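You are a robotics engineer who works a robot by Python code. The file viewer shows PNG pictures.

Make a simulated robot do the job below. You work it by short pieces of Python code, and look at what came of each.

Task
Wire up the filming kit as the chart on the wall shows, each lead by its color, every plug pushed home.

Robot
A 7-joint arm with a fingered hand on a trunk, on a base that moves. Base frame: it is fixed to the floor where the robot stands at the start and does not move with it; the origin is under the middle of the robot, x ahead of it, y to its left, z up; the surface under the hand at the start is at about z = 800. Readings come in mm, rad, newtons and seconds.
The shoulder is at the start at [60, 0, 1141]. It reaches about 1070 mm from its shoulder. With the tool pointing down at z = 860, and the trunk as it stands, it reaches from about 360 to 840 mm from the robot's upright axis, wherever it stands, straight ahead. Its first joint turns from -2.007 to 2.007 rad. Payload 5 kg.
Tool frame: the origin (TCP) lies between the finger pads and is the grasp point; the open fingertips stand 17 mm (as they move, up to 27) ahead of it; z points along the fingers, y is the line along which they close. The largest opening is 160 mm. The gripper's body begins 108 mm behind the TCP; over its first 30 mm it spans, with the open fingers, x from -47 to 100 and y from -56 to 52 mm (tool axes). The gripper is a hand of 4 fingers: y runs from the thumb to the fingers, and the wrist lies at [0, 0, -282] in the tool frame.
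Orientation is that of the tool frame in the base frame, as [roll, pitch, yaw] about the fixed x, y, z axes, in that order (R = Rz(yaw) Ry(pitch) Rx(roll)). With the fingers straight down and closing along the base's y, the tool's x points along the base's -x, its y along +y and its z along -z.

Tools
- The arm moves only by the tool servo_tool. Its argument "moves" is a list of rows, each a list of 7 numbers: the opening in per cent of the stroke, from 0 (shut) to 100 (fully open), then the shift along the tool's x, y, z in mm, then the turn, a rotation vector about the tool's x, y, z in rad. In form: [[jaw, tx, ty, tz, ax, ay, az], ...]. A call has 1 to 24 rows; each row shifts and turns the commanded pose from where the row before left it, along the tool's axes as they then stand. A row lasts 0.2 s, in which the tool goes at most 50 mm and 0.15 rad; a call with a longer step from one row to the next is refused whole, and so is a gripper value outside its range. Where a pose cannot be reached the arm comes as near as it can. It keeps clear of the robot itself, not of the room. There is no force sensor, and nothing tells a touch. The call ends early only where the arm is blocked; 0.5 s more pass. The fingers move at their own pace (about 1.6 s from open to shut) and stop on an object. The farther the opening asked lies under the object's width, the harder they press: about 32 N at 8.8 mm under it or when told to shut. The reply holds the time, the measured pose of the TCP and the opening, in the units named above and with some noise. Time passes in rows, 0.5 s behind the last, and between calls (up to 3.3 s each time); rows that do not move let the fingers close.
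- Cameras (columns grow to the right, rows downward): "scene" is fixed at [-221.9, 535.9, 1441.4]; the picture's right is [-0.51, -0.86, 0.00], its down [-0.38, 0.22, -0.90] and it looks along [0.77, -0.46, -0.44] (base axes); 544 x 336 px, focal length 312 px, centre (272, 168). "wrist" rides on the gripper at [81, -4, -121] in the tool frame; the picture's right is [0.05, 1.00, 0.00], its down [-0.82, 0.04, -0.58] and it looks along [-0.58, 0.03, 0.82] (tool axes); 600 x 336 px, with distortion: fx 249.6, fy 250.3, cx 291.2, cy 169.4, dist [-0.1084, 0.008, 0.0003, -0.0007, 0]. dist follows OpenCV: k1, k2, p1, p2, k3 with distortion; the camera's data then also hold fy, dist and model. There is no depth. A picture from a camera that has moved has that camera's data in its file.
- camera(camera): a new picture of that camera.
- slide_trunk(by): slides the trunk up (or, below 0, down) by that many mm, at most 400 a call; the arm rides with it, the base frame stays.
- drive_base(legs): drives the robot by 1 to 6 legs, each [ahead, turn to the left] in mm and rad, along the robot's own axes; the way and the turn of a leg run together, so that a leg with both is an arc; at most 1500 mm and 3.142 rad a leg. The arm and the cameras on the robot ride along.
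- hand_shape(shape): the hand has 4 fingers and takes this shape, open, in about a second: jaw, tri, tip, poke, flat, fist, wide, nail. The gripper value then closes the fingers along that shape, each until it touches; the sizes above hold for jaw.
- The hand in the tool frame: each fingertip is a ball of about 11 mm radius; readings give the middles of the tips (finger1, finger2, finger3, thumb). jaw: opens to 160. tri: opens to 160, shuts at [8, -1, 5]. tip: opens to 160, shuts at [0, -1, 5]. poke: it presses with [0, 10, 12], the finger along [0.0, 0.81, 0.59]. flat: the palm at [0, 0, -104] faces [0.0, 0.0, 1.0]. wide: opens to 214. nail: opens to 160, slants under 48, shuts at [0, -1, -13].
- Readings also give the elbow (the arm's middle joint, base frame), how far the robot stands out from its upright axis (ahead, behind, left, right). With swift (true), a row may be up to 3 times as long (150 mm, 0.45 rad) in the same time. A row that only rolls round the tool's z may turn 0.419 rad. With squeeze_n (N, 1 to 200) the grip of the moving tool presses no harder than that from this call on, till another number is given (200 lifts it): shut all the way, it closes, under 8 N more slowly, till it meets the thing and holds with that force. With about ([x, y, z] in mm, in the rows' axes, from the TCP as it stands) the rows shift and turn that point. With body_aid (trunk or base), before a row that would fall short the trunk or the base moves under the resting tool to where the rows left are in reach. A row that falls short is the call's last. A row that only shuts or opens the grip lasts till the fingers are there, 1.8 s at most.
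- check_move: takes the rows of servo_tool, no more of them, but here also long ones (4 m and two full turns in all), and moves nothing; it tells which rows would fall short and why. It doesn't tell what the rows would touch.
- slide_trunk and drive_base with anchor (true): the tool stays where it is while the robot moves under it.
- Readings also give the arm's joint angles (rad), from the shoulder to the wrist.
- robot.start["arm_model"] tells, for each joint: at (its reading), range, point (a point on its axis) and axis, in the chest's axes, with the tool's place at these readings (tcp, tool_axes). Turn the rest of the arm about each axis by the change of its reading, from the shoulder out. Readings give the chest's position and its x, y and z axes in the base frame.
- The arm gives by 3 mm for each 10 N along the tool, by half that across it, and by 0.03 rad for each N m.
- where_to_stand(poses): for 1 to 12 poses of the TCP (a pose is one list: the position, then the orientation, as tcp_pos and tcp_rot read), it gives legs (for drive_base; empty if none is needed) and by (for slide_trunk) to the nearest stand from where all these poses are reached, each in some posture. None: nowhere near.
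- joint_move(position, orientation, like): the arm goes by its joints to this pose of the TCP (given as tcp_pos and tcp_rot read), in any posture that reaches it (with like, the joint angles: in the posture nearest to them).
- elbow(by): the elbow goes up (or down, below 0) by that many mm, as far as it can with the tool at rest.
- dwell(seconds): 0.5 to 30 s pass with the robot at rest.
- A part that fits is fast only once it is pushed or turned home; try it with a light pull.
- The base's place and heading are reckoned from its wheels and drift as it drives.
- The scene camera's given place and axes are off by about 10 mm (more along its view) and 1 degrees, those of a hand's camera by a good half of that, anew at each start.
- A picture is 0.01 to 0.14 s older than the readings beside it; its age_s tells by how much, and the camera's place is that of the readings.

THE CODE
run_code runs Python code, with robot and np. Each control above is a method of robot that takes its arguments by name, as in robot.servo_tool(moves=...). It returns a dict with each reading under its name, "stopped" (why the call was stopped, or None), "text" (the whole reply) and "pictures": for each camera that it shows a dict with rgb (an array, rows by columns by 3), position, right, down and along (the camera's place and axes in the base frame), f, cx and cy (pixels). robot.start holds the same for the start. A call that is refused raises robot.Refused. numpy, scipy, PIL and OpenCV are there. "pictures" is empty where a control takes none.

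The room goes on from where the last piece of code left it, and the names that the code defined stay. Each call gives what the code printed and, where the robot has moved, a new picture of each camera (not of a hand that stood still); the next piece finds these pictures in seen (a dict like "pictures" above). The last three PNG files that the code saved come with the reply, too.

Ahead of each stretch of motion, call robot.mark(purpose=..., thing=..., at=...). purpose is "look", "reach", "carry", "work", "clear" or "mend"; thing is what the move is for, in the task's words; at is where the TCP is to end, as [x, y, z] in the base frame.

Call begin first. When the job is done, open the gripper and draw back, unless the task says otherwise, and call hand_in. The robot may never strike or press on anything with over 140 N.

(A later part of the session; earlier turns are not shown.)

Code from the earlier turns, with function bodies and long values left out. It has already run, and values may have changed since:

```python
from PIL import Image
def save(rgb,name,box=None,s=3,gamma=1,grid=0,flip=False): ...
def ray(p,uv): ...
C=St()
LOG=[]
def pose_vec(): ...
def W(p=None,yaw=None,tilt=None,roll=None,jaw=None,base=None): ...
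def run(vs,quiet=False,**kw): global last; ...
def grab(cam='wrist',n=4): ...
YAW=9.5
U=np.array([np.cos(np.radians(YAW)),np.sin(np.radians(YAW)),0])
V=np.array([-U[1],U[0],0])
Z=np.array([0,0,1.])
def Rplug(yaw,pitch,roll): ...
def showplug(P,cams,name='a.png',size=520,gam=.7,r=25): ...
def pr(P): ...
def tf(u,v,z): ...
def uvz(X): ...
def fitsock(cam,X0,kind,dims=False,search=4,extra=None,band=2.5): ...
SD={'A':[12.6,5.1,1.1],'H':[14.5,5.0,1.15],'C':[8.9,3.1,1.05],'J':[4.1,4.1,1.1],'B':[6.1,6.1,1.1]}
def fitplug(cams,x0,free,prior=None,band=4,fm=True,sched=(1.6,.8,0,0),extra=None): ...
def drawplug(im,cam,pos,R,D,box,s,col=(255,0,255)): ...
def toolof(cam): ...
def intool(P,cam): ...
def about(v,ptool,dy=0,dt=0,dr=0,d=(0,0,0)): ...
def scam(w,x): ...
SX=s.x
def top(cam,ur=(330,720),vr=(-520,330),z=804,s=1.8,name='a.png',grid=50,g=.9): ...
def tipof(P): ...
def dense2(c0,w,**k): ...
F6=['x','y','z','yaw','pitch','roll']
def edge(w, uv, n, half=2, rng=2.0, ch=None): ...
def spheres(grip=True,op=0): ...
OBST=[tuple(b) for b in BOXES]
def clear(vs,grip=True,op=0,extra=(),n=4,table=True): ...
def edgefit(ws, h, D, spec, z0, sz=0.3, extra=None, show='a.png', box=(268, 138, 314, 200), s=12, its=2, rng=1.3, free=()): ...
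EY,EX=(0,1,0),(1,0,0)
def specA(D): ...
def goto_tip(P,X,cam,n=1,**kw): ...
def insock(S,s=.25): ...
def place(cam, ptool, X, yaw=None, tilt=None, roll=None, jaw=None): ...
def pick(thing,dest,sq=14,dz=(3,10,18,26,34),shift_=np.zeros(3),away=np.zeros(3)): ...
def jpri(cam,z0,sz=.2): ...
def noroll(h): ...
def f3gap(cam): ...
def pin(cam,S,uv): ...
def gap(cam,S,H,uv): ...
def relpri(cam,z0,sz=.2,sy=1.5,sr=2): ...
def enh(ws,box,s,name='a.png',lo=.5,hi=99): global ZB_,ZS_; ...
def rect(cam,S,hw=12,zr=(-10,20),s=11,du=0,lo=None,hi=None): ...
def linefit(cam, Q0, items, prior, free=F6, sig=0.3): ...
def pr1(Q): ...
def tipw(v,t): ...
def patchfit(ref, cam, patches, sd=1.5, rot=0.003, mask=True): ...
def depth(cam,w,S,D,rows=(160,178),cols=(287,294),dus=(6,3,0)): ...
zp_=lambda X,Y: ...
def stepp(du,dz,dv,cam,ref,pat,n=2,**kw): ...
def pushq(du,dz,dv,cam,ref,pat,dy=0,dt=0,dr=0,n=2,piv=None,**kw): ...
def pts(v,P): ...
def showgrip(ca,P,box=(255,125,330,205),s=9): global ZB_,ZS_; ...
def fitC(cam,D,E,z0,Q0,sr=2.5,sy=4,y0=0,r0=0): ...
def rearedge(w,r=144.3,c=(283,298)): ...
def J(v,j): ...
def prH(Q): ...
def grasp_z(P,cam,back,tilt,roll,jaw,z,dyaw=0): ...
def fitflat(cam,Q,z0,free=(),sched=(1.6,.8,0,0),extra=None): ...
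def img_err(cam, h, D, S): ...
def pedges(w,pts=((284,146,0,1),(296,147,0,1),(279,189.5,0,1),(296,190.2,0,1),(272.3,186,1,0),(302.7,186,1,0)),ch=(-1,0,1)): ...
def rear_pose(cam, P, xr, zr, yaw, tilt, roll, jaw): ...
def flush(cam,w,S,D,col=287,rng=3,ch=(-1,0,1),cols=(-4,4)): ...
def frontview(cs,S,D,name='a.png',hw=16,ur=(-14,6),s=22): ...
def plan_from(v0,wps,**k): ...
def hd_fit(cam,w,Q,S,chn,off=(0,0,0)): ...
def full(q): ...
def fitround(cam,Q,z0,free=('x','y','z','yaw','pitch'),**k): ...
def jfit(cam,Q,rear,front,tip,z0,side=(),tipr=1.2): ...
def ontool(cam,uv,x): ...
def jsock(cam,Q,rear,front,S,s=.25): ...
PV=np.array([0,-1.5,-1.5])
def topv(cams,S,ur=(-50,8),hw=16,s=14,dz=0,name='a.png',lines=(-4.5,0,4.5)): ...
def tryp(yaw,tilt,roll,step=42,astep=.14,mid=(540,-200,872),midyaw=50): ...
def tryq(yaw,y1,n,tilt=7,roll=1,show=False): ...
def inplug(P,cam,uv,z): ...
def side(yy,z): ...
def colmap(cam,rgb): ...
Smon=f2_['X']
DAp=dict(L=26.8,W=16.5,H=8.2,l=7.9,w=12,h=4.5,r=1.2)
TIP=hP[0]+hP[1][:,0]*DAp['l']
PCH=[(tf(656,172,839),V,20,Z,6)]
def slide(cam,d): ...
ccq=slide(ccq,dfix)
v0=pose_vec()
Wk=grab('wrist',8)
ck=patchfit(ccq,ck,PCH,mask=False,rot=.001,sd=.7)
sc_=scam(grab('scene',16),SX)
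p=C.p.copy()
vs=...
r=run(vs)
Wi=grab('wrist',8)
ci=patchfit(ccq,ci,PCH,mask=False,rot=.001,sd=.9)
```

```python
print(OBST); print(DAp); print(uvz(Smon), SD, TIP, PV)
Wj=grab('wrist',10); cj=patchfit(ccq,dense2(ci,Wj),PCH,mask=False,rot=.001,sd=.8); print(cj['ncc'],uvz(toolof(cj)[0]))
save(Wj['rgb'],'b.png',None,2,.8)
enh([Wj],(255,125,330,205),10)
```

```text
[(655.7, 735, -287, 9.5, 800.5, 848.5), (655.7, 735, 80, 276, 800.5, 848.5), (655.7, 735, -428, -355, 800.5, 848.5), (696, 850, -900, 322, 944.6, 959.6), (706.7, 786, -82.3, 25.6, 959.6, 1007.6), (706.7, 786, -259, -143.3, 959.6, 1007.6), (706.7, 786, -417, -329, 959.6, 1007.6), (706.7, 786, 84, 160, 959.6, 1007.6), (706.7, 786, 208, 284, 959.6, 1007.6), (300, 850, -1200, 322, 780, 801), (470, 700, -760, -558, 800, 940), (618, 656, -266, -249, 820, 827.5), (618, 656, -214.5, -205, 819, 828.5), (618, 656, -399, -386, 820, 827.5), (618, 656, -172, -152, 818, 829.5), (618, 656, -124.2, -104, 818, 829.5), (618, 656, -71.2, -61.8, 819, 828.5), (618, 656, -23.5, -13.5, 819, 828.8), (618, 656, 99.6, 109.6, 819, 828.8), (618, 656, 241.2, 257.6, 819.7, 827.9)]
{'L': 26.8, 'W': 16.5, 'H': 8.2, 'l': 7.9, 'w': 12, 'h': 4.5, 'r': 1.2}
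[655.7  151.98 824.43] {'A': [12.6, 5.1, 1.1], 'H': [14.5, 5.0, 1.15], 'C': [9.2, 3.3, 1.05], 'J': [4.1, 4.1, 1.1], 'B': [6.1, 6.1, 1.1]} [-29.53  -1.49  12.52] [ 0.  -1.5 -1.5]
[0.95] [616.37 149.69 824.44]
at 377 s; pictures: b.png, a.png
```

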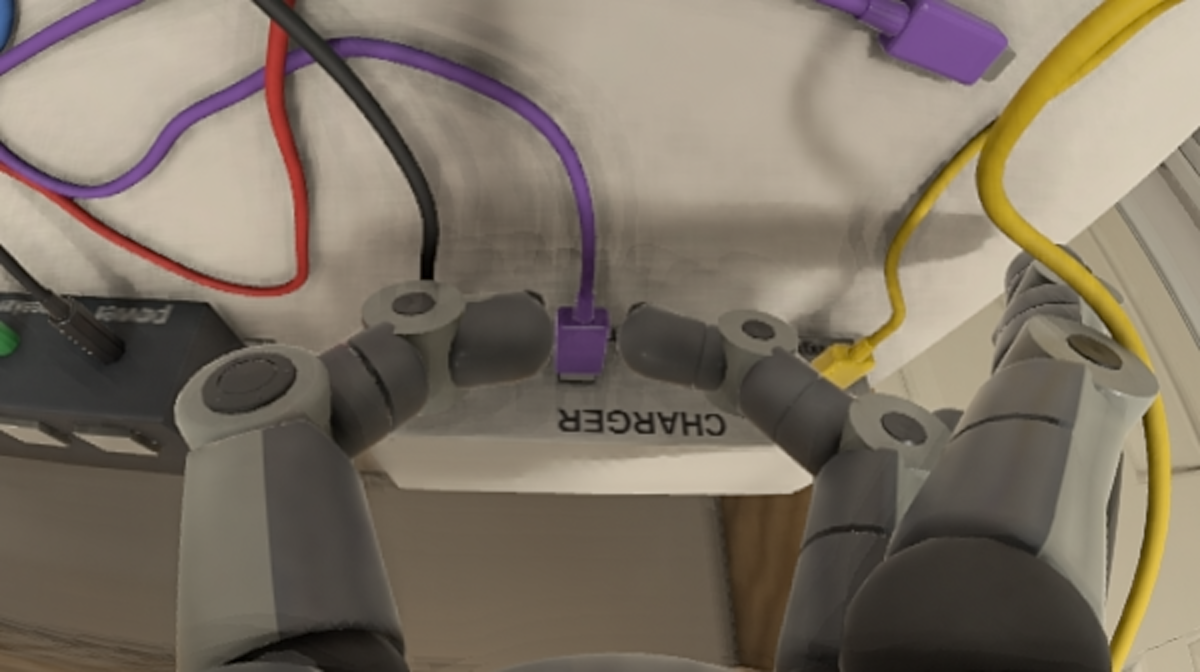

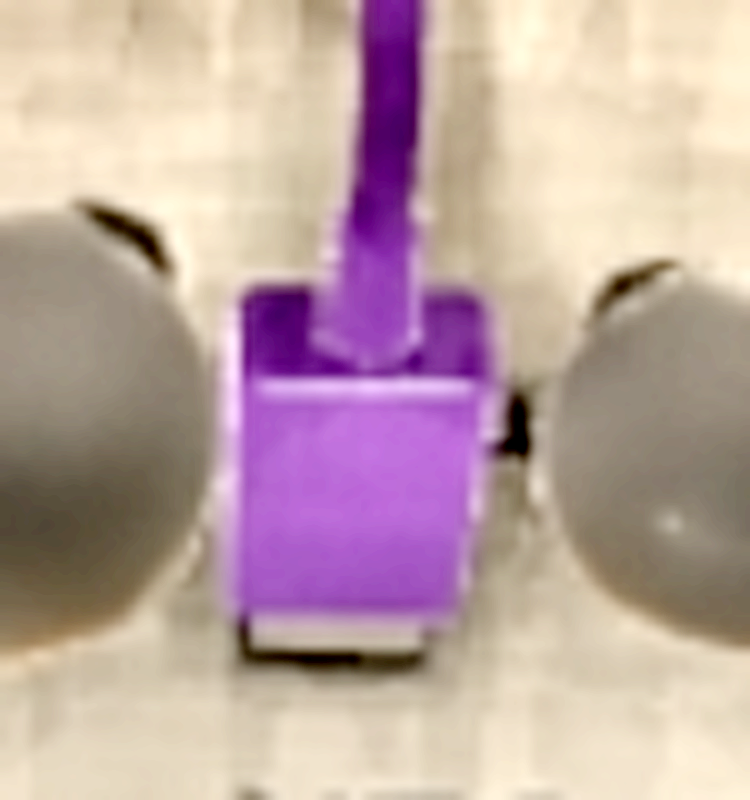

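```python
L_,W_,H_,l_=[DAp[k] for k in 'L W H l'.split()];e=.35
def eg(uv,n,ch=(0,1,0),rng=1.5,half=2): return edge(Wj,uv,n,half,rng,list(ch))
it=[]
for x in (283,298): it.append(((-L_+e,0,-H_/2+e),EY,eg((x,153.2),(0,1),half=1.5)))
for x in (284,298): it.append(((-L_+e,0,H_/2-e),EY,(x,163.3)))
for x in (283,296): it.append(((-e,0,H_/2-e),EY,eg((x,186),(0,1))))
print([np.round(i[2],2) for i in it])
for y,xl,xr in((167,278.3,303.3),(183,278.2,301)):
    a=eg((xl,y),(1,0),ch=(-.5,1,-.5),rng=2.5);b=eg((xr,y),(1,0),ch=(-.5,1,-.5),rng=2.5);print(a,b)
    it+=[((-10,-W_/2+.1,H_/2-.6),EX,a),((-10,W_/2-.1,H_/2-.6),EX,b)]
p0=Smon-U*6-Z*1
Q0=dict(DAp,x=p0[0],y=p0[1],z=p0[2],yaw=YAW+3,pitch=8,roll=0)
Pq=linefit(cj,Q0,it,insock(Smon,.3));print(Pq['res'],Pq['sd'])
def pdesc(P,S): print('front',uvz(P['pos']-S),'tip',uvz(tipof(P)-S),'rear',uvz(P['pos']-P['L']*P['R'][:,0]),'yaw %.1f pitch %.1f roll %.1f'%(P['yaw']-YAW,P['pitch'],P['roll']))
pdesc(Pq,Smon)
P2=fitplug([cj],Pq,F6,prior=lambda q:insock(Smon,.3)(dict(q,pos=pr(q)[0],R=pr(q)[1])),sched=(.8,0,0));pdesc(P2,Smon);print(P2['sd'])
showplug(Pq,[cj],'a.png',700)
print(fitsock(cj,Smon,'A',search=0)['x'])
print(uvz(cj['position']))
```

```text
[array([283.  , 152.75]), array([298.  , 153.15]), array([284. , 163.3]), array([298. , 163.3]), array([283.  , 186.05]), array([296.  , 185.95])]
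[277.35 167.  ] [303.55 167.  ]
[277.25 183.  ] [300.6 183. ]
[ 1.7  0.8 -1.1 -0.8 -0.6 -0.3  0.1 -0.4  1.4 -0.8  0.5  0.2 -0.4] {'x': 0.61, 'y': 0.23, 'z': 0.25, 'yaw': 0.49, 'pitch': 0.61, 'roll': 1.03}
front [-7.59 -0.49 -0.66] tip [0.25 0.18 0.07] rear [621.52 149.23 821.3 ] yaw 4.9 pitch 5.3 roll -0.8
front [-7.15 -0.34 -1.19] tip [ 0.69  0.28 -0.43] rear [621.96 149.56 820.66] yaw 4.5 pitch 5.5 roll 0.2
{'x': 0.46, 'y': 0.18, 'z': 0.24, 'yaw': 0.28, 'pitch': 0.31, 'roll': 0.65}
[ 0.49 -0.23]
[495.01 128.69 903.85]
at 377 s; pictures: a.png
```

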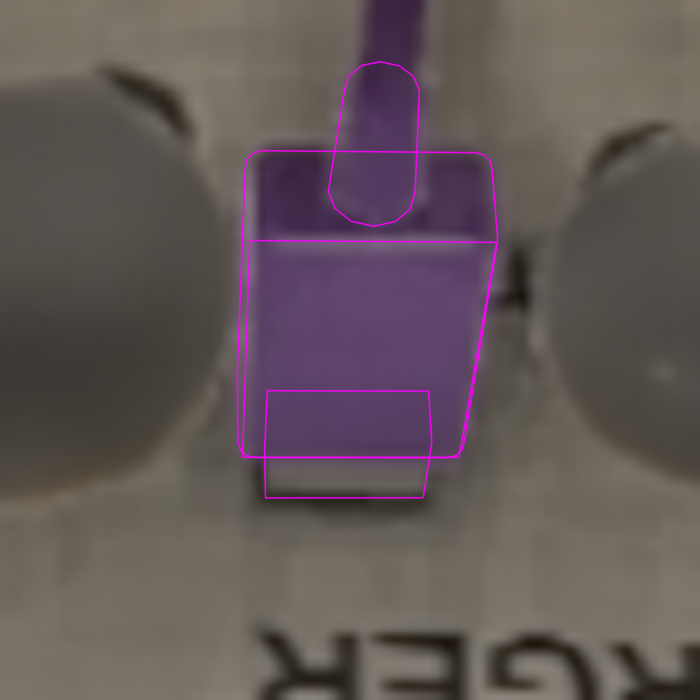

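```python
rows=[]
for k,v in list(globals().items()):
    if isinstance(v,dict) and 'all' in v and 'rd' in v and v['rgb'].shape[1]==600:
        rd=v['rd'];rows.append((rd.get('time',rd.get('t',0)),k,v['cmd'][6],rd['gripper_width'],np.round(uvz(v['cmd'][:3]),1),np.round(v['cmd'][3:6]-[YAW,0,0],1),rd['fingertips']))
print(list(Wj['rd'].keys()))
for r in sorted(rows,key=lambda r:r[0])[-45:]: print(*r)
print()
for v,r in LOG[-14:]: print(r.get('time'),np.round(uvz(v[:3]),1),np.round(v[3:]-[YAW,0,0,0],1),r['gripper_width'],r['fingertips'])
```

```text
8] [-0.1 -0.5 -1.3] [[29.7, 95.1, 5.4], [0.3, 15.3, -10.7], [-30.1, 95.3, 5.2], [-0.9, -17.1, -12.7]]
0 W21 0.0 4.7 [643.  250.4 823.7] [-0.1  0.   1.7] [[29.7, 95.1, 5.4], [0.3, 15.3, -10.7], [-30.1, 95.3, 5.2], [-0.9, -17.1, -12.7]]
0 W22 0.0 4.7 [646.4 250.4 824.5] [-0.1  0.   1.7] [[29.7, 95.1, 5.4], [0.3, 15.3, -10.7], [-30.1, 95.3, 5.2], [-0.9, -17.1, -12.7]]
0 W23 0.0 4.8 [647.9 250.4 824.5] [-0.1  0.   1.7] [[29.7, 95.1, 5.4], [0.3, 15.3, -10.7], [-30.1, 95.3, 5.2], [-0.9, -17.1, -12.7]]
0 W24 0.0 4.7 [638.4 250.4 824.5] [-0.1  0.   1.7] [[29.7, 95.1, 5.4], [0.3, 15.3, -10.7], [-30.1, 95.3, 5.2], [-0.9, -17.1, -12.7]]
0 W25 17.0 27.5 [594.7 225.4 899.5] [-0.1 12.   1.7] [[29.9, 124.2, -14.8], [0.2, 23.8, -12.2], [-29.5, 124.9, -14.2], [0.2, -26.0, -15.1]]
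0 W26 13.5 21.5 [ 524.  -181.   850.5] [-69.5  28.    6. ] [[30.0, 121.6, -12.2], [-0.8, 20.9, -12.4], [-29.9, 117.6, -9.1], [-0.4, -24.0, -12.8]]
0 W27 13.5 21.5 [ 407.  -347.   835.5] [-108.   15.    5.] [[30.0, 121.6, -12.2], [-0.8, 20.9, -12.4], [-29.9, 119.1, -9.9], [-0.4, -24.0, -12.8]]
0 Wa 9.5 14.5 [571.5 235.5 803.9] [55. 26.  5.] [[30.6, 121.7, -11.9], [0.3, 13.0, -13.6], [-29.8, 122.3, -13.2], [-0.2, -20.2, -15.5]]
0 Wb 0.0 7.9 [570.7 200.4 826.3] [56.  24.   3.5] [[29.1, 100.4, 3.0], [-0.6, 14.1, -11.8], [-30.2, 95.4, 3.5], [-0.5, -18.8, -14.1]]
0 Wc 0.0 6.6 [606.6 147.9 833.8] [ 7.5 21.8  4.3] [[29.4, 93.7, 5.1], [0.0, 14.9, -10.6], [-30.0, 92.6, 5.3], [-0.1, -18.8, -13.0]]
0 Wd 0.0 6.5 [617.3 149.9 828.5] [ 7.8 21.4  4.3] [[29.3, 94.8, 3.8], [0.0, 14.9, -10.6], [-30.0, 95.1, 3.7], [-0.1, -18.8, -13.0]]
0 We 0.0 6.4 [623.  150.  826.5] [ 7.8 21.4  4.3] [[29.3, 94.8, 3.8], [0.0, 14.9, -10.6], [-30.0, 95.1, 3.7], [-0.1, -18.8, -13.0]]
0 Wf 0.0 6.1 [627.  150.5 825.8] [ 7.8 21.4  4.3] [[29.3, 94.8, 3.8], [0.0, 14.9, -10.6], [-30.5, 95.2, 4.9], [0.2, -16.8, -13.8]]
0 Wg 0.0 4.8 [626.1 150.  825. ] [ 7.8 20.9  4.3] [[29.3, 94.8, 3.8], [0.0, 14.9, -10.6], [-30.5, 95.2, 4.9], [-0.6, -16.8, -11.6]]
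0 Wg2 0.0 0.0 [ 680.  -369.1  981.1] [-0.1  7.1 19.9] [[30.0, 95.7, 4.9], [-0.5, 9.9, -9.6], [-30.0, 94.3, 4.1], [0.5, -15.3, -12.2]]
0 Wh 0.0 4.5 [633.3 151.3 825.1] [ 7.8 20.9  4.3] [[29.3, 94.8, 3.8], [0.0, 14.9, -10.6], [-30.5, 95.2, 4.9], [-0.6, -16.8, -11.6]]
0 Wi 10.5 16.8 [616.  150.8 824. ] [ 4.5 25.   3. ] [[30.0, 124.5, -15.4], [0.4, 19.1, -12.0], [-30.5, 123.4, -14.3], [0.2, -20.4, -14.8]]
0 Wj 10.5 16.8 [616.  150.8 824. ] [ 4.5 25.   3. ] [[30.0, 124.5, -15.4], [0.4, 19.1, -12.0], [-30.5, 123.4, -14.3], [0.2, -20.4, -14.8]]
0 Wk 1.4 0.0 [629.  153.8 823.3] [ 3. 21.  3.] [[30.0, 94.6, 4.2], [-0.5, 4.7, -13.4], [-29.5, 97.3, 3.1], [0.6, -11.3, -13.5]]
0 Wl 0.0 4.6 [632.4 148.6 826.8] [ 7.3 20.9  4.3] [[29.3, 94.8, 3.8], [0.5, 15.1, -11.4], [-30.5, 95.2, 4.9], [-0.6, -16.8, -11.6]]
0 Wm 18.0 27.8 [573. 213. 826.] [55. 26.  5.] [[30.5, 125.2, -15.4], [-0.5, 24.8, -10.8], [-30.4, 124.7, -15.0], [0.2, -26.3, -13.9]]
0 Wn 0.0 4.6 [635.8 149.3 826.9] [ 7.3 20.9  4.3] [[29.3, 94.8, 3.8], [0.5, 15.1, -11.4], [-30.5, 95.2, 4.9], [-0.4, -17.0, -12.6]]
0 Wo 0.0 4.6 [637.2 149.5 826.7] [ 7.3 20.9  4.3] [[29.3, 94.8, 3.8], [0.5, 15.1, -11.4], [-30.5, 95.2, 4.9], [-0.4, -17.0, -12.6]]
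0 Wp 0.0 0.0 [ 627.6 -160.6  825.4] [3.9 8.5 1.2] [[29.8, 102.1, 3.5], [-0.1, 5.4, -13.6], [-30.0, 95.8, 5.9], [0.4, -11.1, -15.1]]
0 Wq 14.244089662040725 21.4 [ 561.5 -135.6  872.9] [-16.5   5.3   0.3] [[29.5, 122.0, -12.3], [0.4, 21.6, -12.1], [-29.8, 123.0, -12.9], [-0.3, -23.9, -13.8]]
0 Wr 14.0 22.5 [ 612.8 -251.7  804.2] [ 5.1 10.4  8. ] [[29.7, 124.6, -14.9], [0.2, 20.8, -11.7], [-30.0, 124.3, -15.0], [0.1, -23.4, -13.7]]
0 Ws 0.0 2.7 [ 614.  -250.8  804.2] [ 5.1 10.4  8. ] [[29.8, 117.3, -7.9], [-0.2, 8.3, -14.1], [-29.8, 116.4, -7.2], [-0.6, -14.1, -14.6]]
0 Wt 0.0 0.0 [ 615.2 -250.8  808.7] [ 5.1 10.4  8. ] [[29.9, 95.8, 4.6], [0.2, 5.3, -14.1], [-29.6, 96.6, 2.7], [0.1, -11.2, -15.0]]
0 Wu 0.0 0.0 [ 619.7 -251.8  812.9] [ 5.1 10.4  8. ] [[29.5, 95.6, 5.7], [0.2, 5.3, -14.1], [-29.5, 94.8, 4.3], [0.1, -11.2, -15.0]]
0 Wv 0.0 0.0 [ 625.7 -251.8  812.9] [ 5.1 10.4  8. ] [[29.5, 95.6, 5.7], [0.2, 5.3, -14.1], [-29.5, 94.8, 4.3], [0.1, -11.2, -15.0]]
0 Ww 0.0 0.0 [ 628.2 -252.2  812.9] [ 5.1 10.4  8. ] [[29.5, 95.6, 5.7], [0.2, 5.3, -14.1], [-29.5, 94.8, 4.3], [0.1, -11.2, -15.0]]
0 Wx 0.0 0.0 [ 618.6 -253.7  812.9] [ 5.1 10.4  8. ] [[29.5, 95.6, 5.7], [0.2, 5.3, -14.1], [-29.5, 94.8, 4.3], [0.1, -11.2, -15.0]]
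0 Wy 0.0 0.0 [ 616.6 -253.7  812.9] [ 5.1 10.4  8. ] [[29.5, 95.6, 5.7], [-0.4, 3.7, -14.3], [-29.5, 94.8, 4.3], [0.1, -11.1, -15.2]]
0 w8 0.0 4.3 [ 608.8 -390.1  832.8] [-359.    24.     1.5] [[29.9, 95.9, 3.2], [0.0, 12.2, -10.4], [-29.8, 96.9, 4.6], [-0.8, -16.8, -13.0]]
0 Wm2 0.0 1.1 [ 641.7 -388.9  827.2] [-367.9   23.     6.2] [[29.9, 95.2, 5.5], [0.1, 12.1, -9.8], [-29.9, 94.5, 3.9], [0.2, -15.2, -13.0]]
0 Wn2 0.0 0.7 [ 646.2 -388.9  827.4] [-367.9   23.     6.2] [[29.9, 95.2, 5.5], [0.2, 12.1, -11.5], [-30.2, 94.7, 4.7], [0.5, -15.5, -12.5]]
0 Wo2 0.0 0.2 [ 647.3 -389.8  827.4] [-364.3   23.     3.2] [[29.9, 95.2, 5.5], [0.2, 12.1, -11.5], [-30.2, 94.7, 4.7], [0.5, -15.5, -12.5]]
0 Wp2 0.0 0.1 [ 650.5 -389.8  826.4] [-364.3   23.     3.2] [[29.9, 95.2, 5.5], [0.0, 11.0, -10.5], [-30.2, 94.7, 4.7], [0.5, -15.5, -12.5]]
0 Wq2 0.0 0.1 [ 647.9 -389.8  827.4] [-364.3   23.     3.2] [[29.9, 95.2, 5.5], [0.0, 11.0, -10.5], [-30.2, 94.7, 4.7], [0.5, -15.5, -12.5]]
0 We0 0.0 3.7 [ 615.4 -394.1  833.3] [-362.5   24.     6. ] [[29.8, 99.0, 3.3], [0.1, 12.2, -11.2], [-30.5, 105.9, -1.0], [0.3, -17.4, -13.2]]
0 Wl2 10.0 14.4 [ 617.5 -113.2  825.5] [3.  8.5 0.5] [[29.6, 124.0, -13.9], [0.1, 17.5, -11.1], [-29.8, 116.8, -8.0], [0.0, -20.1, -13.5]]
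0 Wb0 0.0 10.0 [572.7 236.4 802.3] [70.  24.   3.5] [[30.2, 118.3, -9.4], [-0.6, 14.1, -11.8], [-30.3, 108.1, -1.6], [-0.5, -18.8, -14.1]]
0 Wside 18.0 27.8 [573. 213. 826.] [55. 26.  5.] [[30.5, 125.2, -15.4], [-0.5, 24.8, -10.8], [-30.4, 124.7, -15.0], [0.2, -26.3, -13.9]]
0 Wa2 11.5 19.4 [573.  237.2 802.3] [70.  24.   3.5] [[30.6, 125.4, -15.2], [-0.2, 18.9, -11.8], [-30.3, 124.9, -15.6], [0.3, -22.0, -14.2]]

None [627.  150.5 825.8] [ 7.8 21.4  4.3  0. ] 6.1 [[29.3, 94.8, 3.8], [0.0, 14.9, -10.6], [-30.5, 95.2, 4.9], [0.2, -16.8, -13.8]]
None [626.1 150.  825. ] [ 7.8 20.9  4.3  0. ] 4.8 [[29.3, 94.8, 3.8], [0.0, 14.9, -10.6], [-30.5, 95.2, 4.9], [-0.6, -16.8, -11.6]]
None [633.3 151.3 825.1] [ 7.8 20.9  4.3  0. ] 4.5 [[29.3, 94.8, 3.8], [0.0, 14.9, -10.6], [-30.5, 95.2, 4.9], [-0.6, -16.8, -11.6]]
None [628.  149.7 825.3] [ 7.3 20.9  4.3  0. ] 4.5 [[29.3, 94.8, 3.8], [0.0, 14.9, -10.6], [-30.5, 95.2, 4.9], [-0.6, -16.8, -11.6]]
None [626.1 149.9 825.8] [ 7.3 20.9  4.3  0. ] 4.6 [[29.3, 94.8, 3.8], [-0.1, 13.3, -11.1], [-30.5, 95.2, 4.9], [-0.6, -16.8, -11.6]]
None [626.1 148.5 826. ] [ 7.3 20.9  4.3  0. ] 4.5 [[29.3, 94.8, 3.8], [0.5, 15.1, -11.4], [-30.5, 95.2, 4.9], [-0.6, -16.8, -11.6]]
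None [632.4 148.6 826.8] [ 7.3 20.9  4.3  0. ] 4.6 [[29.3, 94.8, 3.8], [0.5, 15.1, -11.4], [-30.5, 95.2, 4.9], [-0.6, -16.8, -11.6]]
None [635.8 149.3 826.9] [ 7.3 20.9  4.3  0. ] 4.6 [[29.3, 94.8, 3.8], [0.5, 15.1, -11.4], [-30.5, 95.2, 4.9], [-0.4, -17.0, -12.6]]
None [637.2 149.5 826.7] [ 7.3 20.9  4.3  0. ] 4.6 [[29.3, 94.8, 3.8], [0.5, 15.1, -11.4], [-30.5, 95.2, 4.9], [-0.4, -17.0, -12.6]]
None [631.6 149.7 827. ] [ 7.3 20.9  4.3 10.5] 17.3 [[29.8, 125.0, -14.5], [0.9, 19.1, -11.5], [-29.9, 124.7, -14.7], [-0.1, -21.1, -14.1]]
None [617.  149.2 823.3] [ 5.  21.   3.  10.5] 17.2 [[29.8, 125.0, -14.5], [0.9, 19.1, -11.5], [-29.9, 124.7, -14.7], [-0.1, -21.1, -14.1]]
None [616.1 149.2 823.3] [ 5.  21.   3.   1.4] 0.0 [[29.3, 118.5, -9.3], [-0.5, 4.7, -13.4], [-30.3, 118.3, -9.4], [0.6, -11.3, -13.5]]
None [629.  153.8 823.3] [ 3.  21.   3.   1.4] 0.0 [[30.0, 94.6, 4.2], [-0.5, 4.7, -13.4], [-29.5, 97.3, 3.1], [0.6, -11.3, -13.5]]
None [616.  150.8 824. ] [ 4.5 25.   3.  10.5] 16.8 [[30.0, 124.5, -15.4], [0.4, 19.1, -12.0], [-30.5, 123.4, -14.3], [0.2, -20.4, -14.8]]
at 377 s; pictures: none, as the robot has not moved
```

```python
pt,Rt=toolof(cj)
for nm,uv in(('thumb inner',(271.3,150.8)),('thumb outer',(262.5,145)),('f2 inner',(314.3,154.5)),('f2 outer',(322,150.8))):
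    d=Rt.T@ray(cj,np.array(uv,float)) if np.ndim(ray(cj,np.array(uv,float)))==1 else Rt.T@ray(cj,np.array(uv,float))[0]
    o=Rt.T@(cj['position']-pt)
    print(nm,[np.round(o+d*(x-o[0])/d[0],1) for x in(4,6,8)])
rear=(Pq['pos']-Pq['L']*Pq['R'][:,0]+P2['pos']-P2['L']*P2['R'][:,0])/2
print(uvz(rear),Rt.T@(rear-pt))
v1=W(tf(613,150,819.3),YAW+3.5,25,.5,2.5);v2=W(tf(623,153,823),YAW+2,25,.5,2.5)
clear([v1,v2],grip=False,op=-1,n=6)
for v in(v1,v2): print(pts(v,(-6,-1.2,1)),pts(v,(-30,124,-14)),pts(v,(30,124,-14)))
enh([Wk,Wi],(255,125,330,205),8)
```

```text
thumb inner [array([  4. , -12.8,  -0.5]), array([  6. , -12.6,  -3.9]), array([  8. , -12.3,  -7.2])]
thumb outer [array([  4. , -18.5,   5.5]), array([  6. , -18.1,   2. ]), array([  8. , -17.7,  -1.5])]
f2 inner [array([ 4. , 12. , -1.6]), array([ 6. , 11.5, -4.9]), array([ 8. , 11.1, -8.2])]
f2 outer [array([ 4. , 16.9,  3.2]), array([ 6. , 16.3, -0.3]), array([ 8. , 15.7, -3.7])]
[621.74 149.4  820.98] [-3.41 -1.    5.32]
clearance: [(-0.1, 'thk1', 'box18', 'row', 0.7), (4.9, 'f3', 'box1', 'row', 1.0), (8.4, 'f1', 'box9', 'row', 0.0), (12.1, 'th', 'box18', 'row', 0.0), (13.8, 'f3', 'box19', 'row', 0.0), (17.1, 'th', 'box9', 'row', 0.0)]
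[618.9 149.1 820.9] [626.7 274.8 845.7] [572.4 271.7 820.4]
[628.9 152.  824.6] [639.9 277.4 849.4] [585.6 275.8 824.1]
at 377 s; pictures: a.png
```

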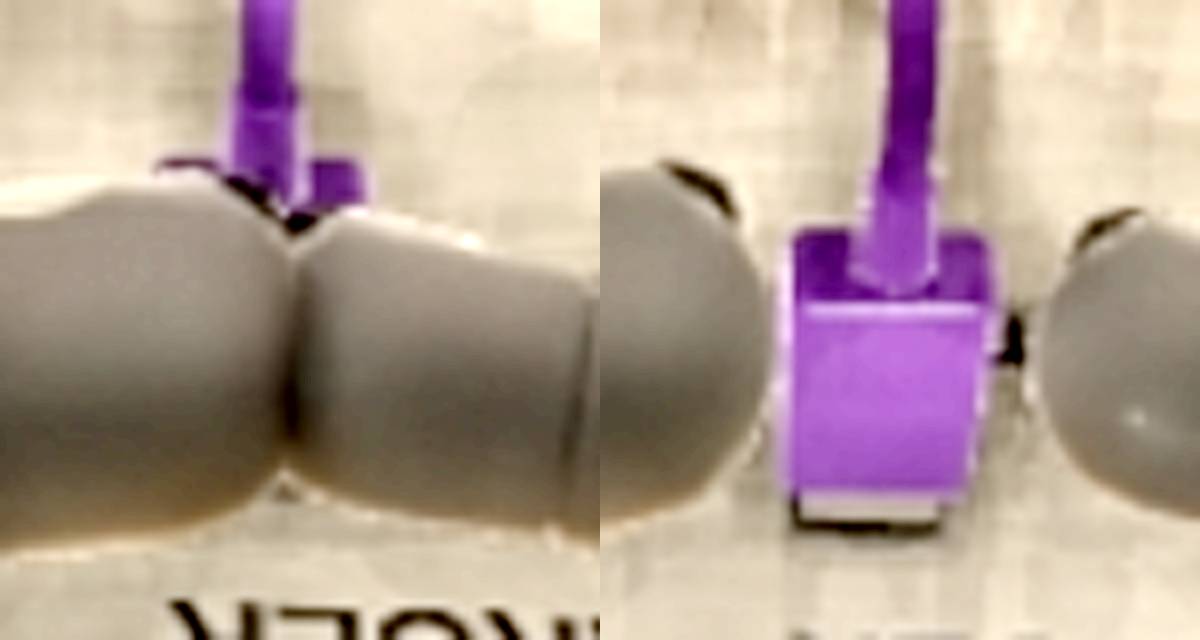

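```python
robot.mark(purpose='mend',thing='purple plug in CHARGER monitor',at=list(tf(612,150.8,817.5).round()))
a=W(tf(612,150.8,822.5),YAW+4,25,1.5,8);b=W(tf(612,150.8,817.5),YAW+3.5,25,0,3)
clear([pose_vec(),a,b],grip=False,op=0,n=3)
r=run([a,b,b],squeeze_n=12);print(r['gripper_width'],r['fingertips'])
Wk2=grab('wrist',8);ck2=patchfit(ccq,dense2(cj,Wk2),PCH,mask=False,rot=.001,sd=.8);print(ck2['ncc'],uvz(toolof(ck2)[0]))
pt,Rt=toolof(ck2);print('rear in tool',Rt.T@(rear-pt))
enh([Wk2],(255,125,330,205),10,None or 'a.png')
im=np.array(Image.open('a.png'));im2=im.copy();drawplug(im2,ck2,P2['pos'],P2['R'],P2,(255,125,330,205),10);Image.fromarray(np.hstack([im,im2])).save('a.png')
```

```text
clearance: [(0.9, 'thk1', 'box18', 'row', 0.0), (5.5, 'f1', 'box9', 'row', 2.0), (11.0, 'th', 'box18', 'row', 0.0)]
t 378.4 tcp [578.7, 250.9, 818.4] err [-0.02  1.16  0.9 ] roterr(mrad) [ 3. -3.  6.] w 6.9 stop None
6.9 [[30.0, 121.8, -12.0], [0.1, 11.6, -13.0], [-29.7, 120.4, -11.2], [0.2, -16.4, -13.9]]
[0.95] [611.95 150.38 818.34]
rear in tool [-9.9  -1.71  1.73]
at 378 s; pictures: scene, wrist, a.png
```

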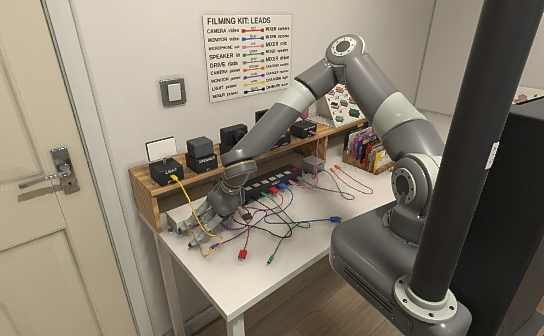

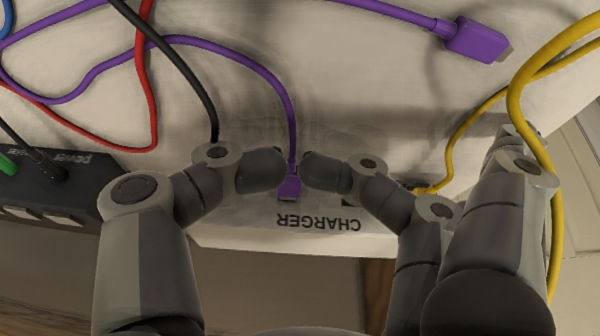

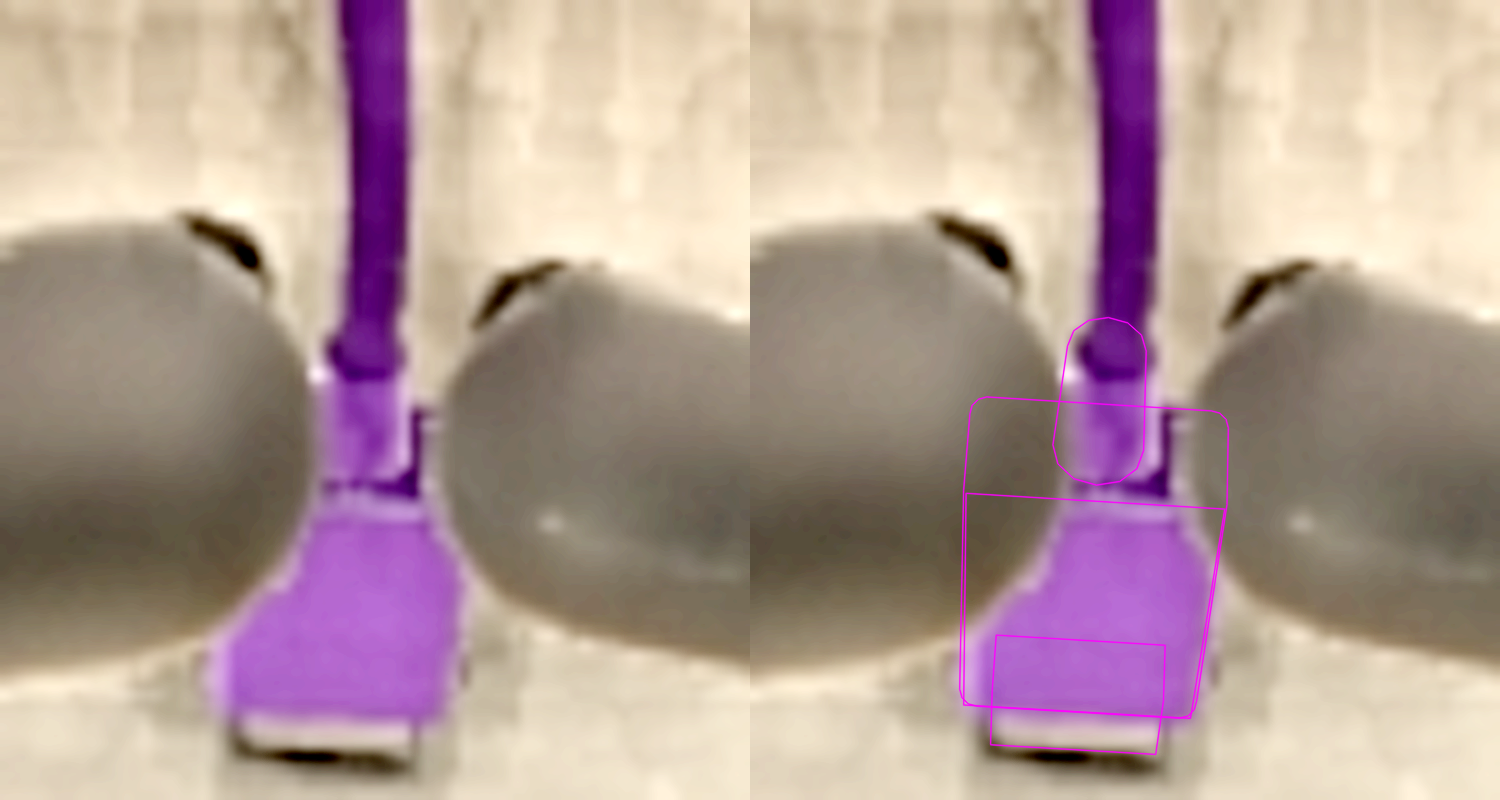

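```python
v1=W(tf(615,150.8,816),YAW+3.5,25,0,3);v2=W(tf(618,151.3,816.8),YAW+3.5,25,0,3);v3=W(tf(619,153.6,820),YAW+2.5,25,0,3)
robot.mark(purpose='work',thing='purple plug in CHARGER monitor',at=list(v3[:3].round()))
r=run([v1,v2,(v2+v3)/2,v3],squeeze_n=200);print(r['gripper_width'],r['fingertips'])
Wk3=grab('wrist',8);ck3=patchfit(ccq,dense2(ck2,Wk3),PCH,mask=False,rot=.001,sd=.8);print(ck3['ncc'],uvz(toolof(ck3)[0]))
def seeA(w,c,S,D,depth,box=(255,135,330,215),s=10,yaw=0,pitch=0):
    enh([w],box,s);im=np.array(Image.open('a.png'));im2=im.copy();R=Rplug(YAW+yaw,pitch,0);drawplug(im2,c,S+U*depth-R[:,0]*D['l'],R,D,box,s);Image.fromarray(np.hstack([im,im2])).save('a.png')
seeA(Wk3,ck3,Smon,DAp,1.2)
```

```text
t 379.7 tcp [583.0, 252.8, 819.9] err [-2.16 -0.86 -0.1 ] roterr(mrad) [-0.  3.  2.] w 5.0 stop None
5.0 [[30.2, 123.9, -15.0], [0.7, 12.5, -13.1], [-29.7, 123.2, -12.8], [0.8, -14.5, -14.1]]
[0.95] [617.34 151.55 820.29]
at 380 s; pictures: scene, wrist, a.png
```

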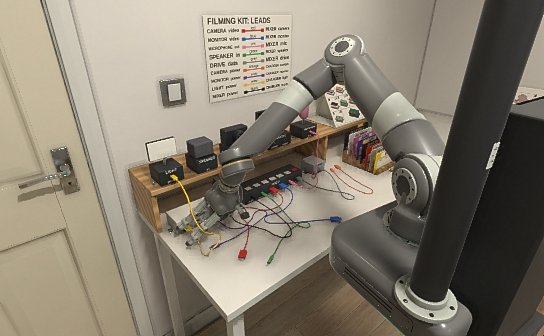

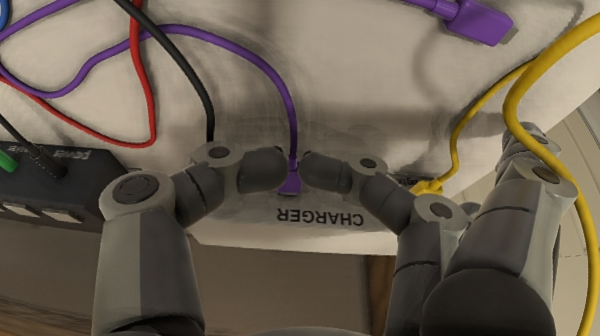

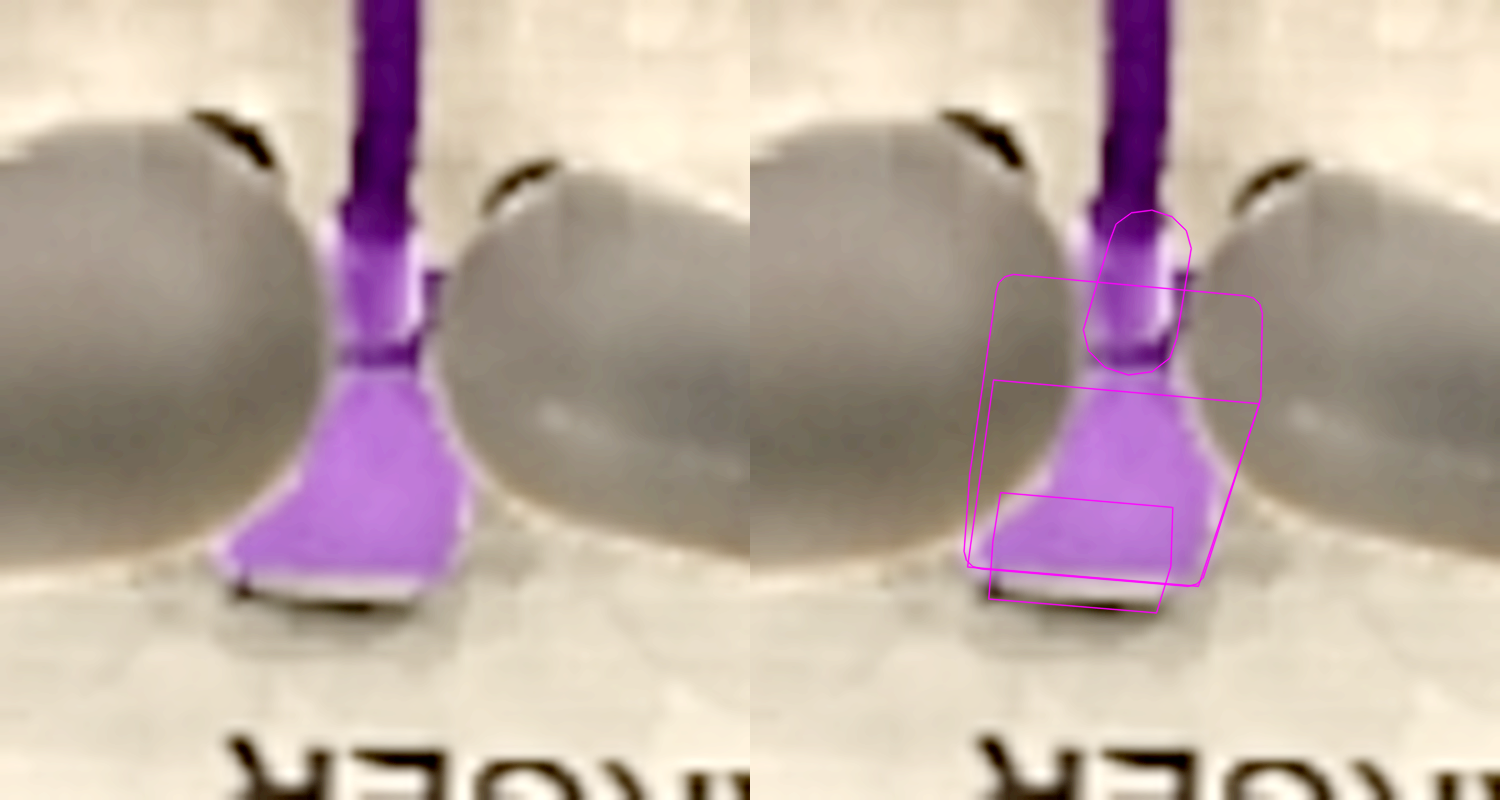

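```python
v1=W(tf(620.5,154.6,821.3),YAW+2.5,25,0,3);v2=W(tf(626,154.8,821.3),YAW+2.5,25,0,3)
robot.mark(purpose='work',thing='purple plug in CHARGER monitor',at=list(tf(623,153,821).round()))
r=run([v1,(v1+v2)/2,v2]);print(r['gripper_width'],r['fingertips'])
Wk4=grab('wrist',8);ck4=patchfit(ccq,dense2(ck3,Wk4),PCH,mask=False,rot=.001,sd=.8);print(ck4['ncc'],uvz(toolof(ck4)[0]),f3gap(ck4))
seeA(Wk4,ck4,Smon,DAp,1.2+(toolof(ck4)[0]-toolof(ck3)[0])@U)
```

```text
t 380.6 tcp [587.3, 254.2, 821.1] err [-4.57 -1.8  -0.2 ] roterr(mrad) [-1.  5.  0.] w 5.9 stop None
5.9 [[30.2, 123.9, -15.0], [0.7, 12.5, -13.1], [-29.7, 123.2, -12.8], [0.8, -14.5, -14.1]]
[0.95] [620.88 152.08 821.  ] (array([635.9, 276.3, 844.9]), np.float64(9.0))
at 381 s; pictures: scene, wrist, a.png
```

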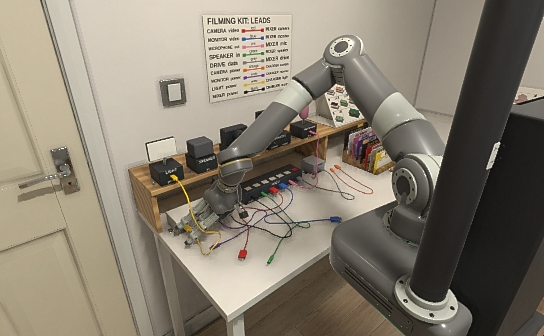

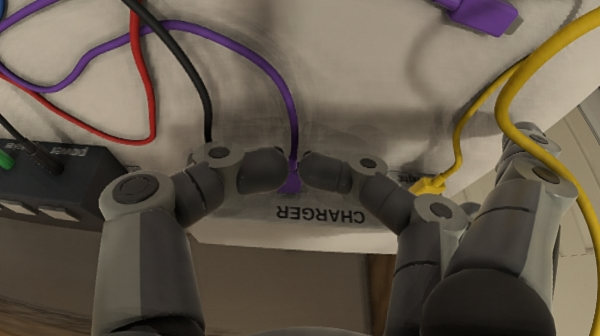

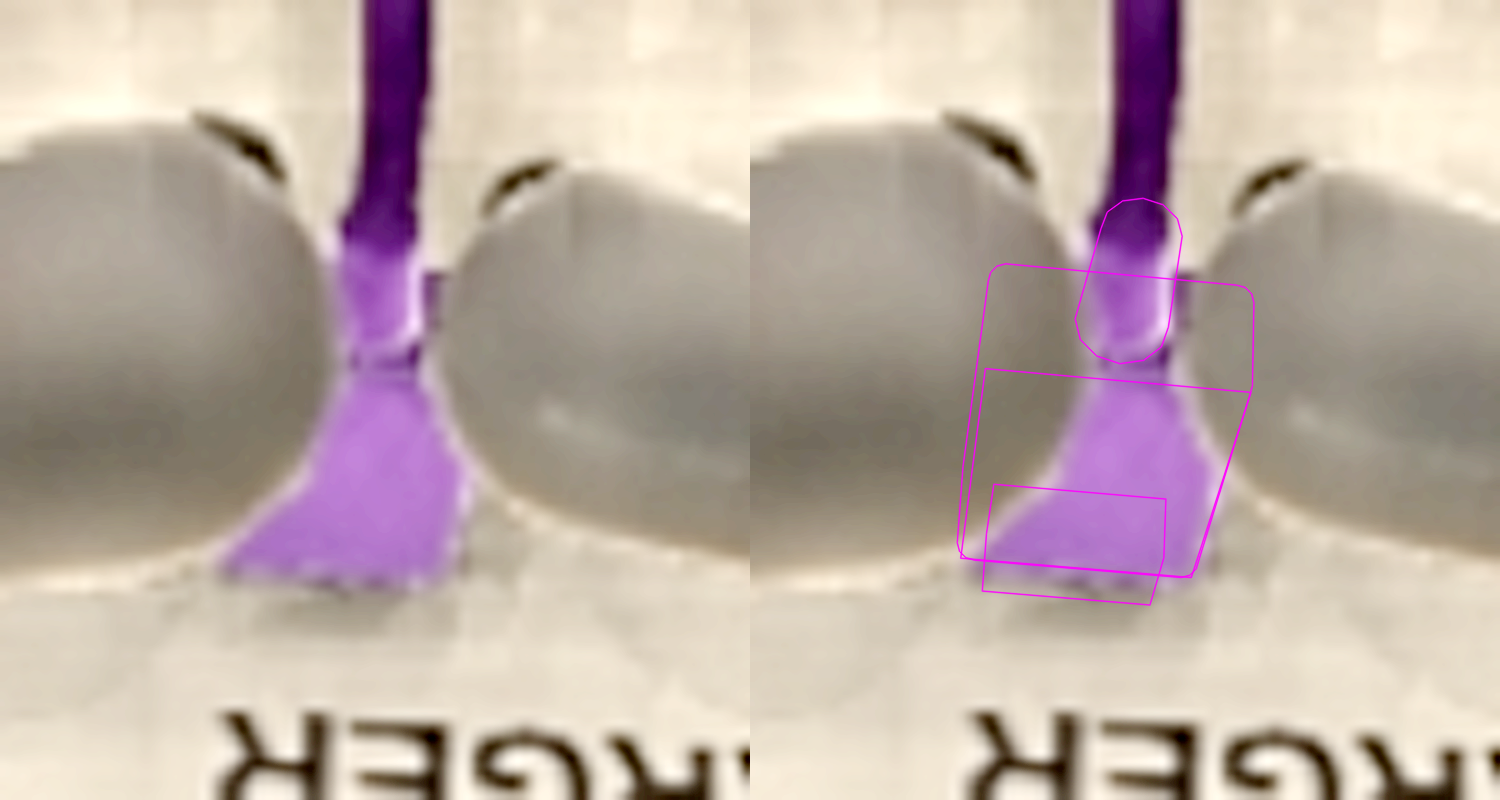

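```python
v2=W(tf(631.5,154.8,821.6),YAW+2.5,25,0,3)
r=run([(pose_vec()+v2)/2,v2]);print(r['gripper_width'],r['fingertips'])
Wk5=grab('wrist',8);ck5=patchfit(ccq,dense2(ck4,Wk5),PCH,mask=False,rot=.001,sd=.8);print(ck5['ncc'],uvz(toolof(ck5)[0]),f3gap(ck5))
seeA(Wk5,ck5,Smon,DAp,7.9);flush(ck5,Wk5,Smon,DAp,ch=(.5,-1,.5))
```

```text
t 381.1 tcp [589.7, 254.3, 822.3] err [-7.59 -2.6   0.7 ] roterr(mrad) [-0.  4. -1.] w 6.0 stop None
6.0 [[30.2, 123.9, -15.0], [0.7, 12.5, -13.1], [-29.7, 123.2, -12.8], [0.0, -15.1, -15.2]]
[0.96] [623.36 152.07 822.1 ] (array([638.4, 276.3, 845.9]), np.float64(6.5))
body to face [-1.51, -1.12]
at 381 s; pictures: scene, wrist, a.png
```

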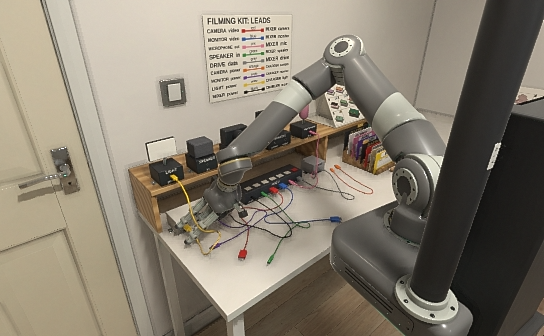

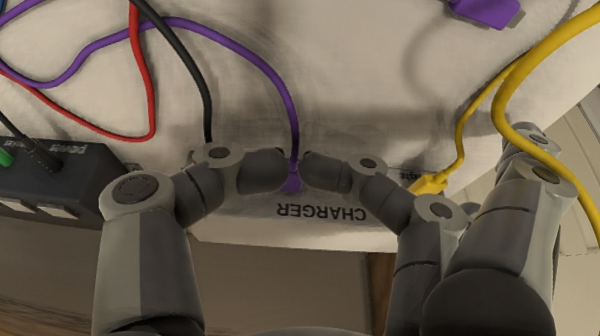

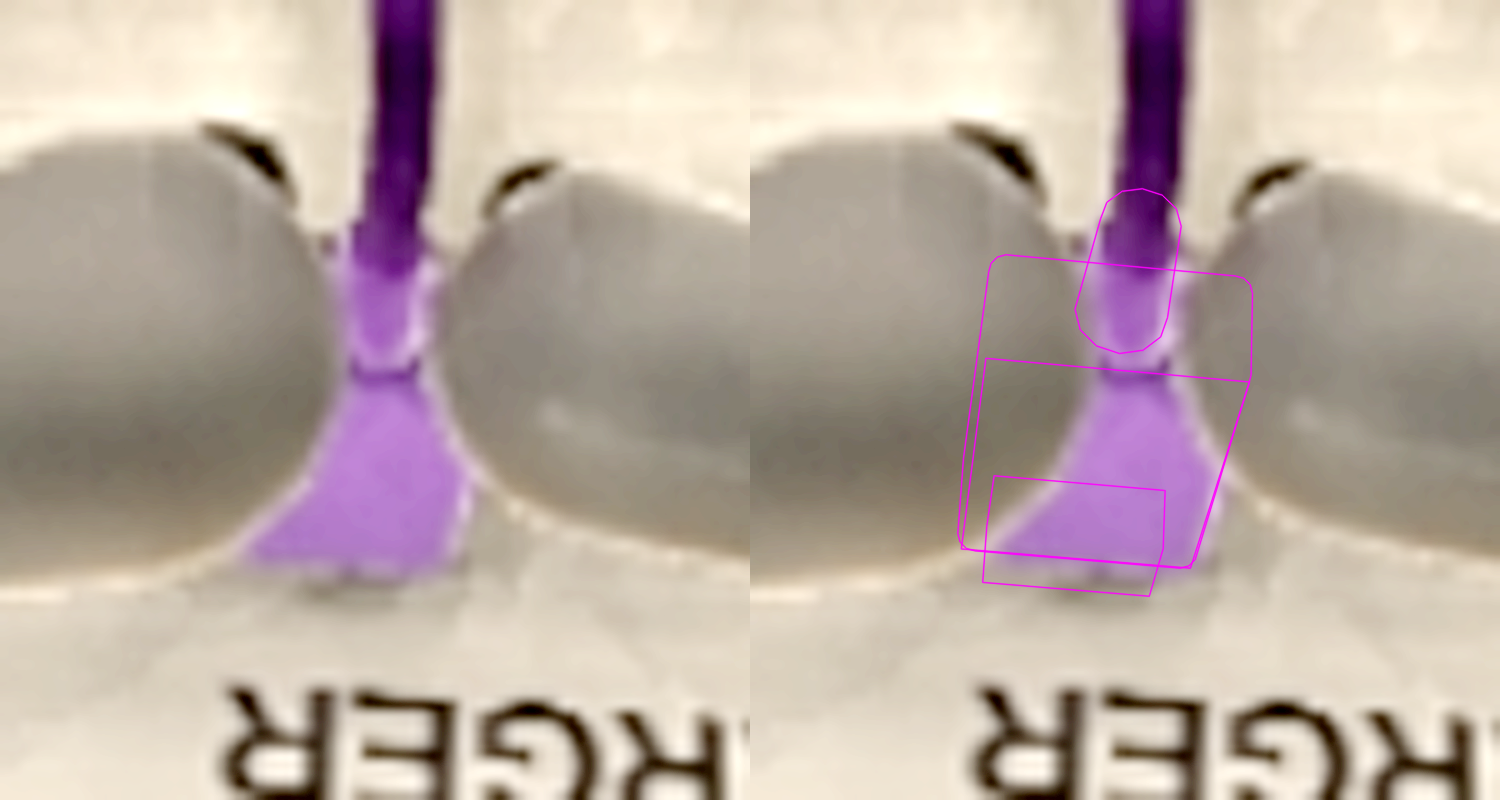

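```python
v2=W(tf(632.7,155.2,820.4),YAW+2.5,25,0,3)
r=run([v2]);print(r['gripper_width'],r['fingertips'])
Wk6=grab('wrist',8);ck6=patchfit(ccq,dense2(ck5,Wk6),PCH,mask=False,rot=.001,sd=.8);print(ck6['ncc'],uvz(toolof(ck6)[0]),f3gap(ck6))
seeA(Wk6,ck6,Smon,DAp,7.9);flush(ck6,Wk6,Smon,DAp,ch=(.5,-1,.5))
top(scam(grab('scene',8),SX),ur=(280,720),vr=(-600,330),s=1.6,name='t.png');
```

```text
t 381.7 tcp [591.2, 255.1, 820.6] err [-7.21 -2.4   0.2 ] roterr(mrad) [-0.  4. -5.] w 6.8 stop None
6.8 [[30.2, 123.9, -15.0], [0.7, 12.5, -13.1], [-29.7, 123.2, -12.8], [0.0, -15.1, -15.2]]
[0.96] [623.63 152.16 821.37] (array([639. , 276.3, 845.3]), np.float64(5.9))
body to face [-1.04, -0.89]
at 382 s; pictures: scene, wrist, a.png, t.png
```

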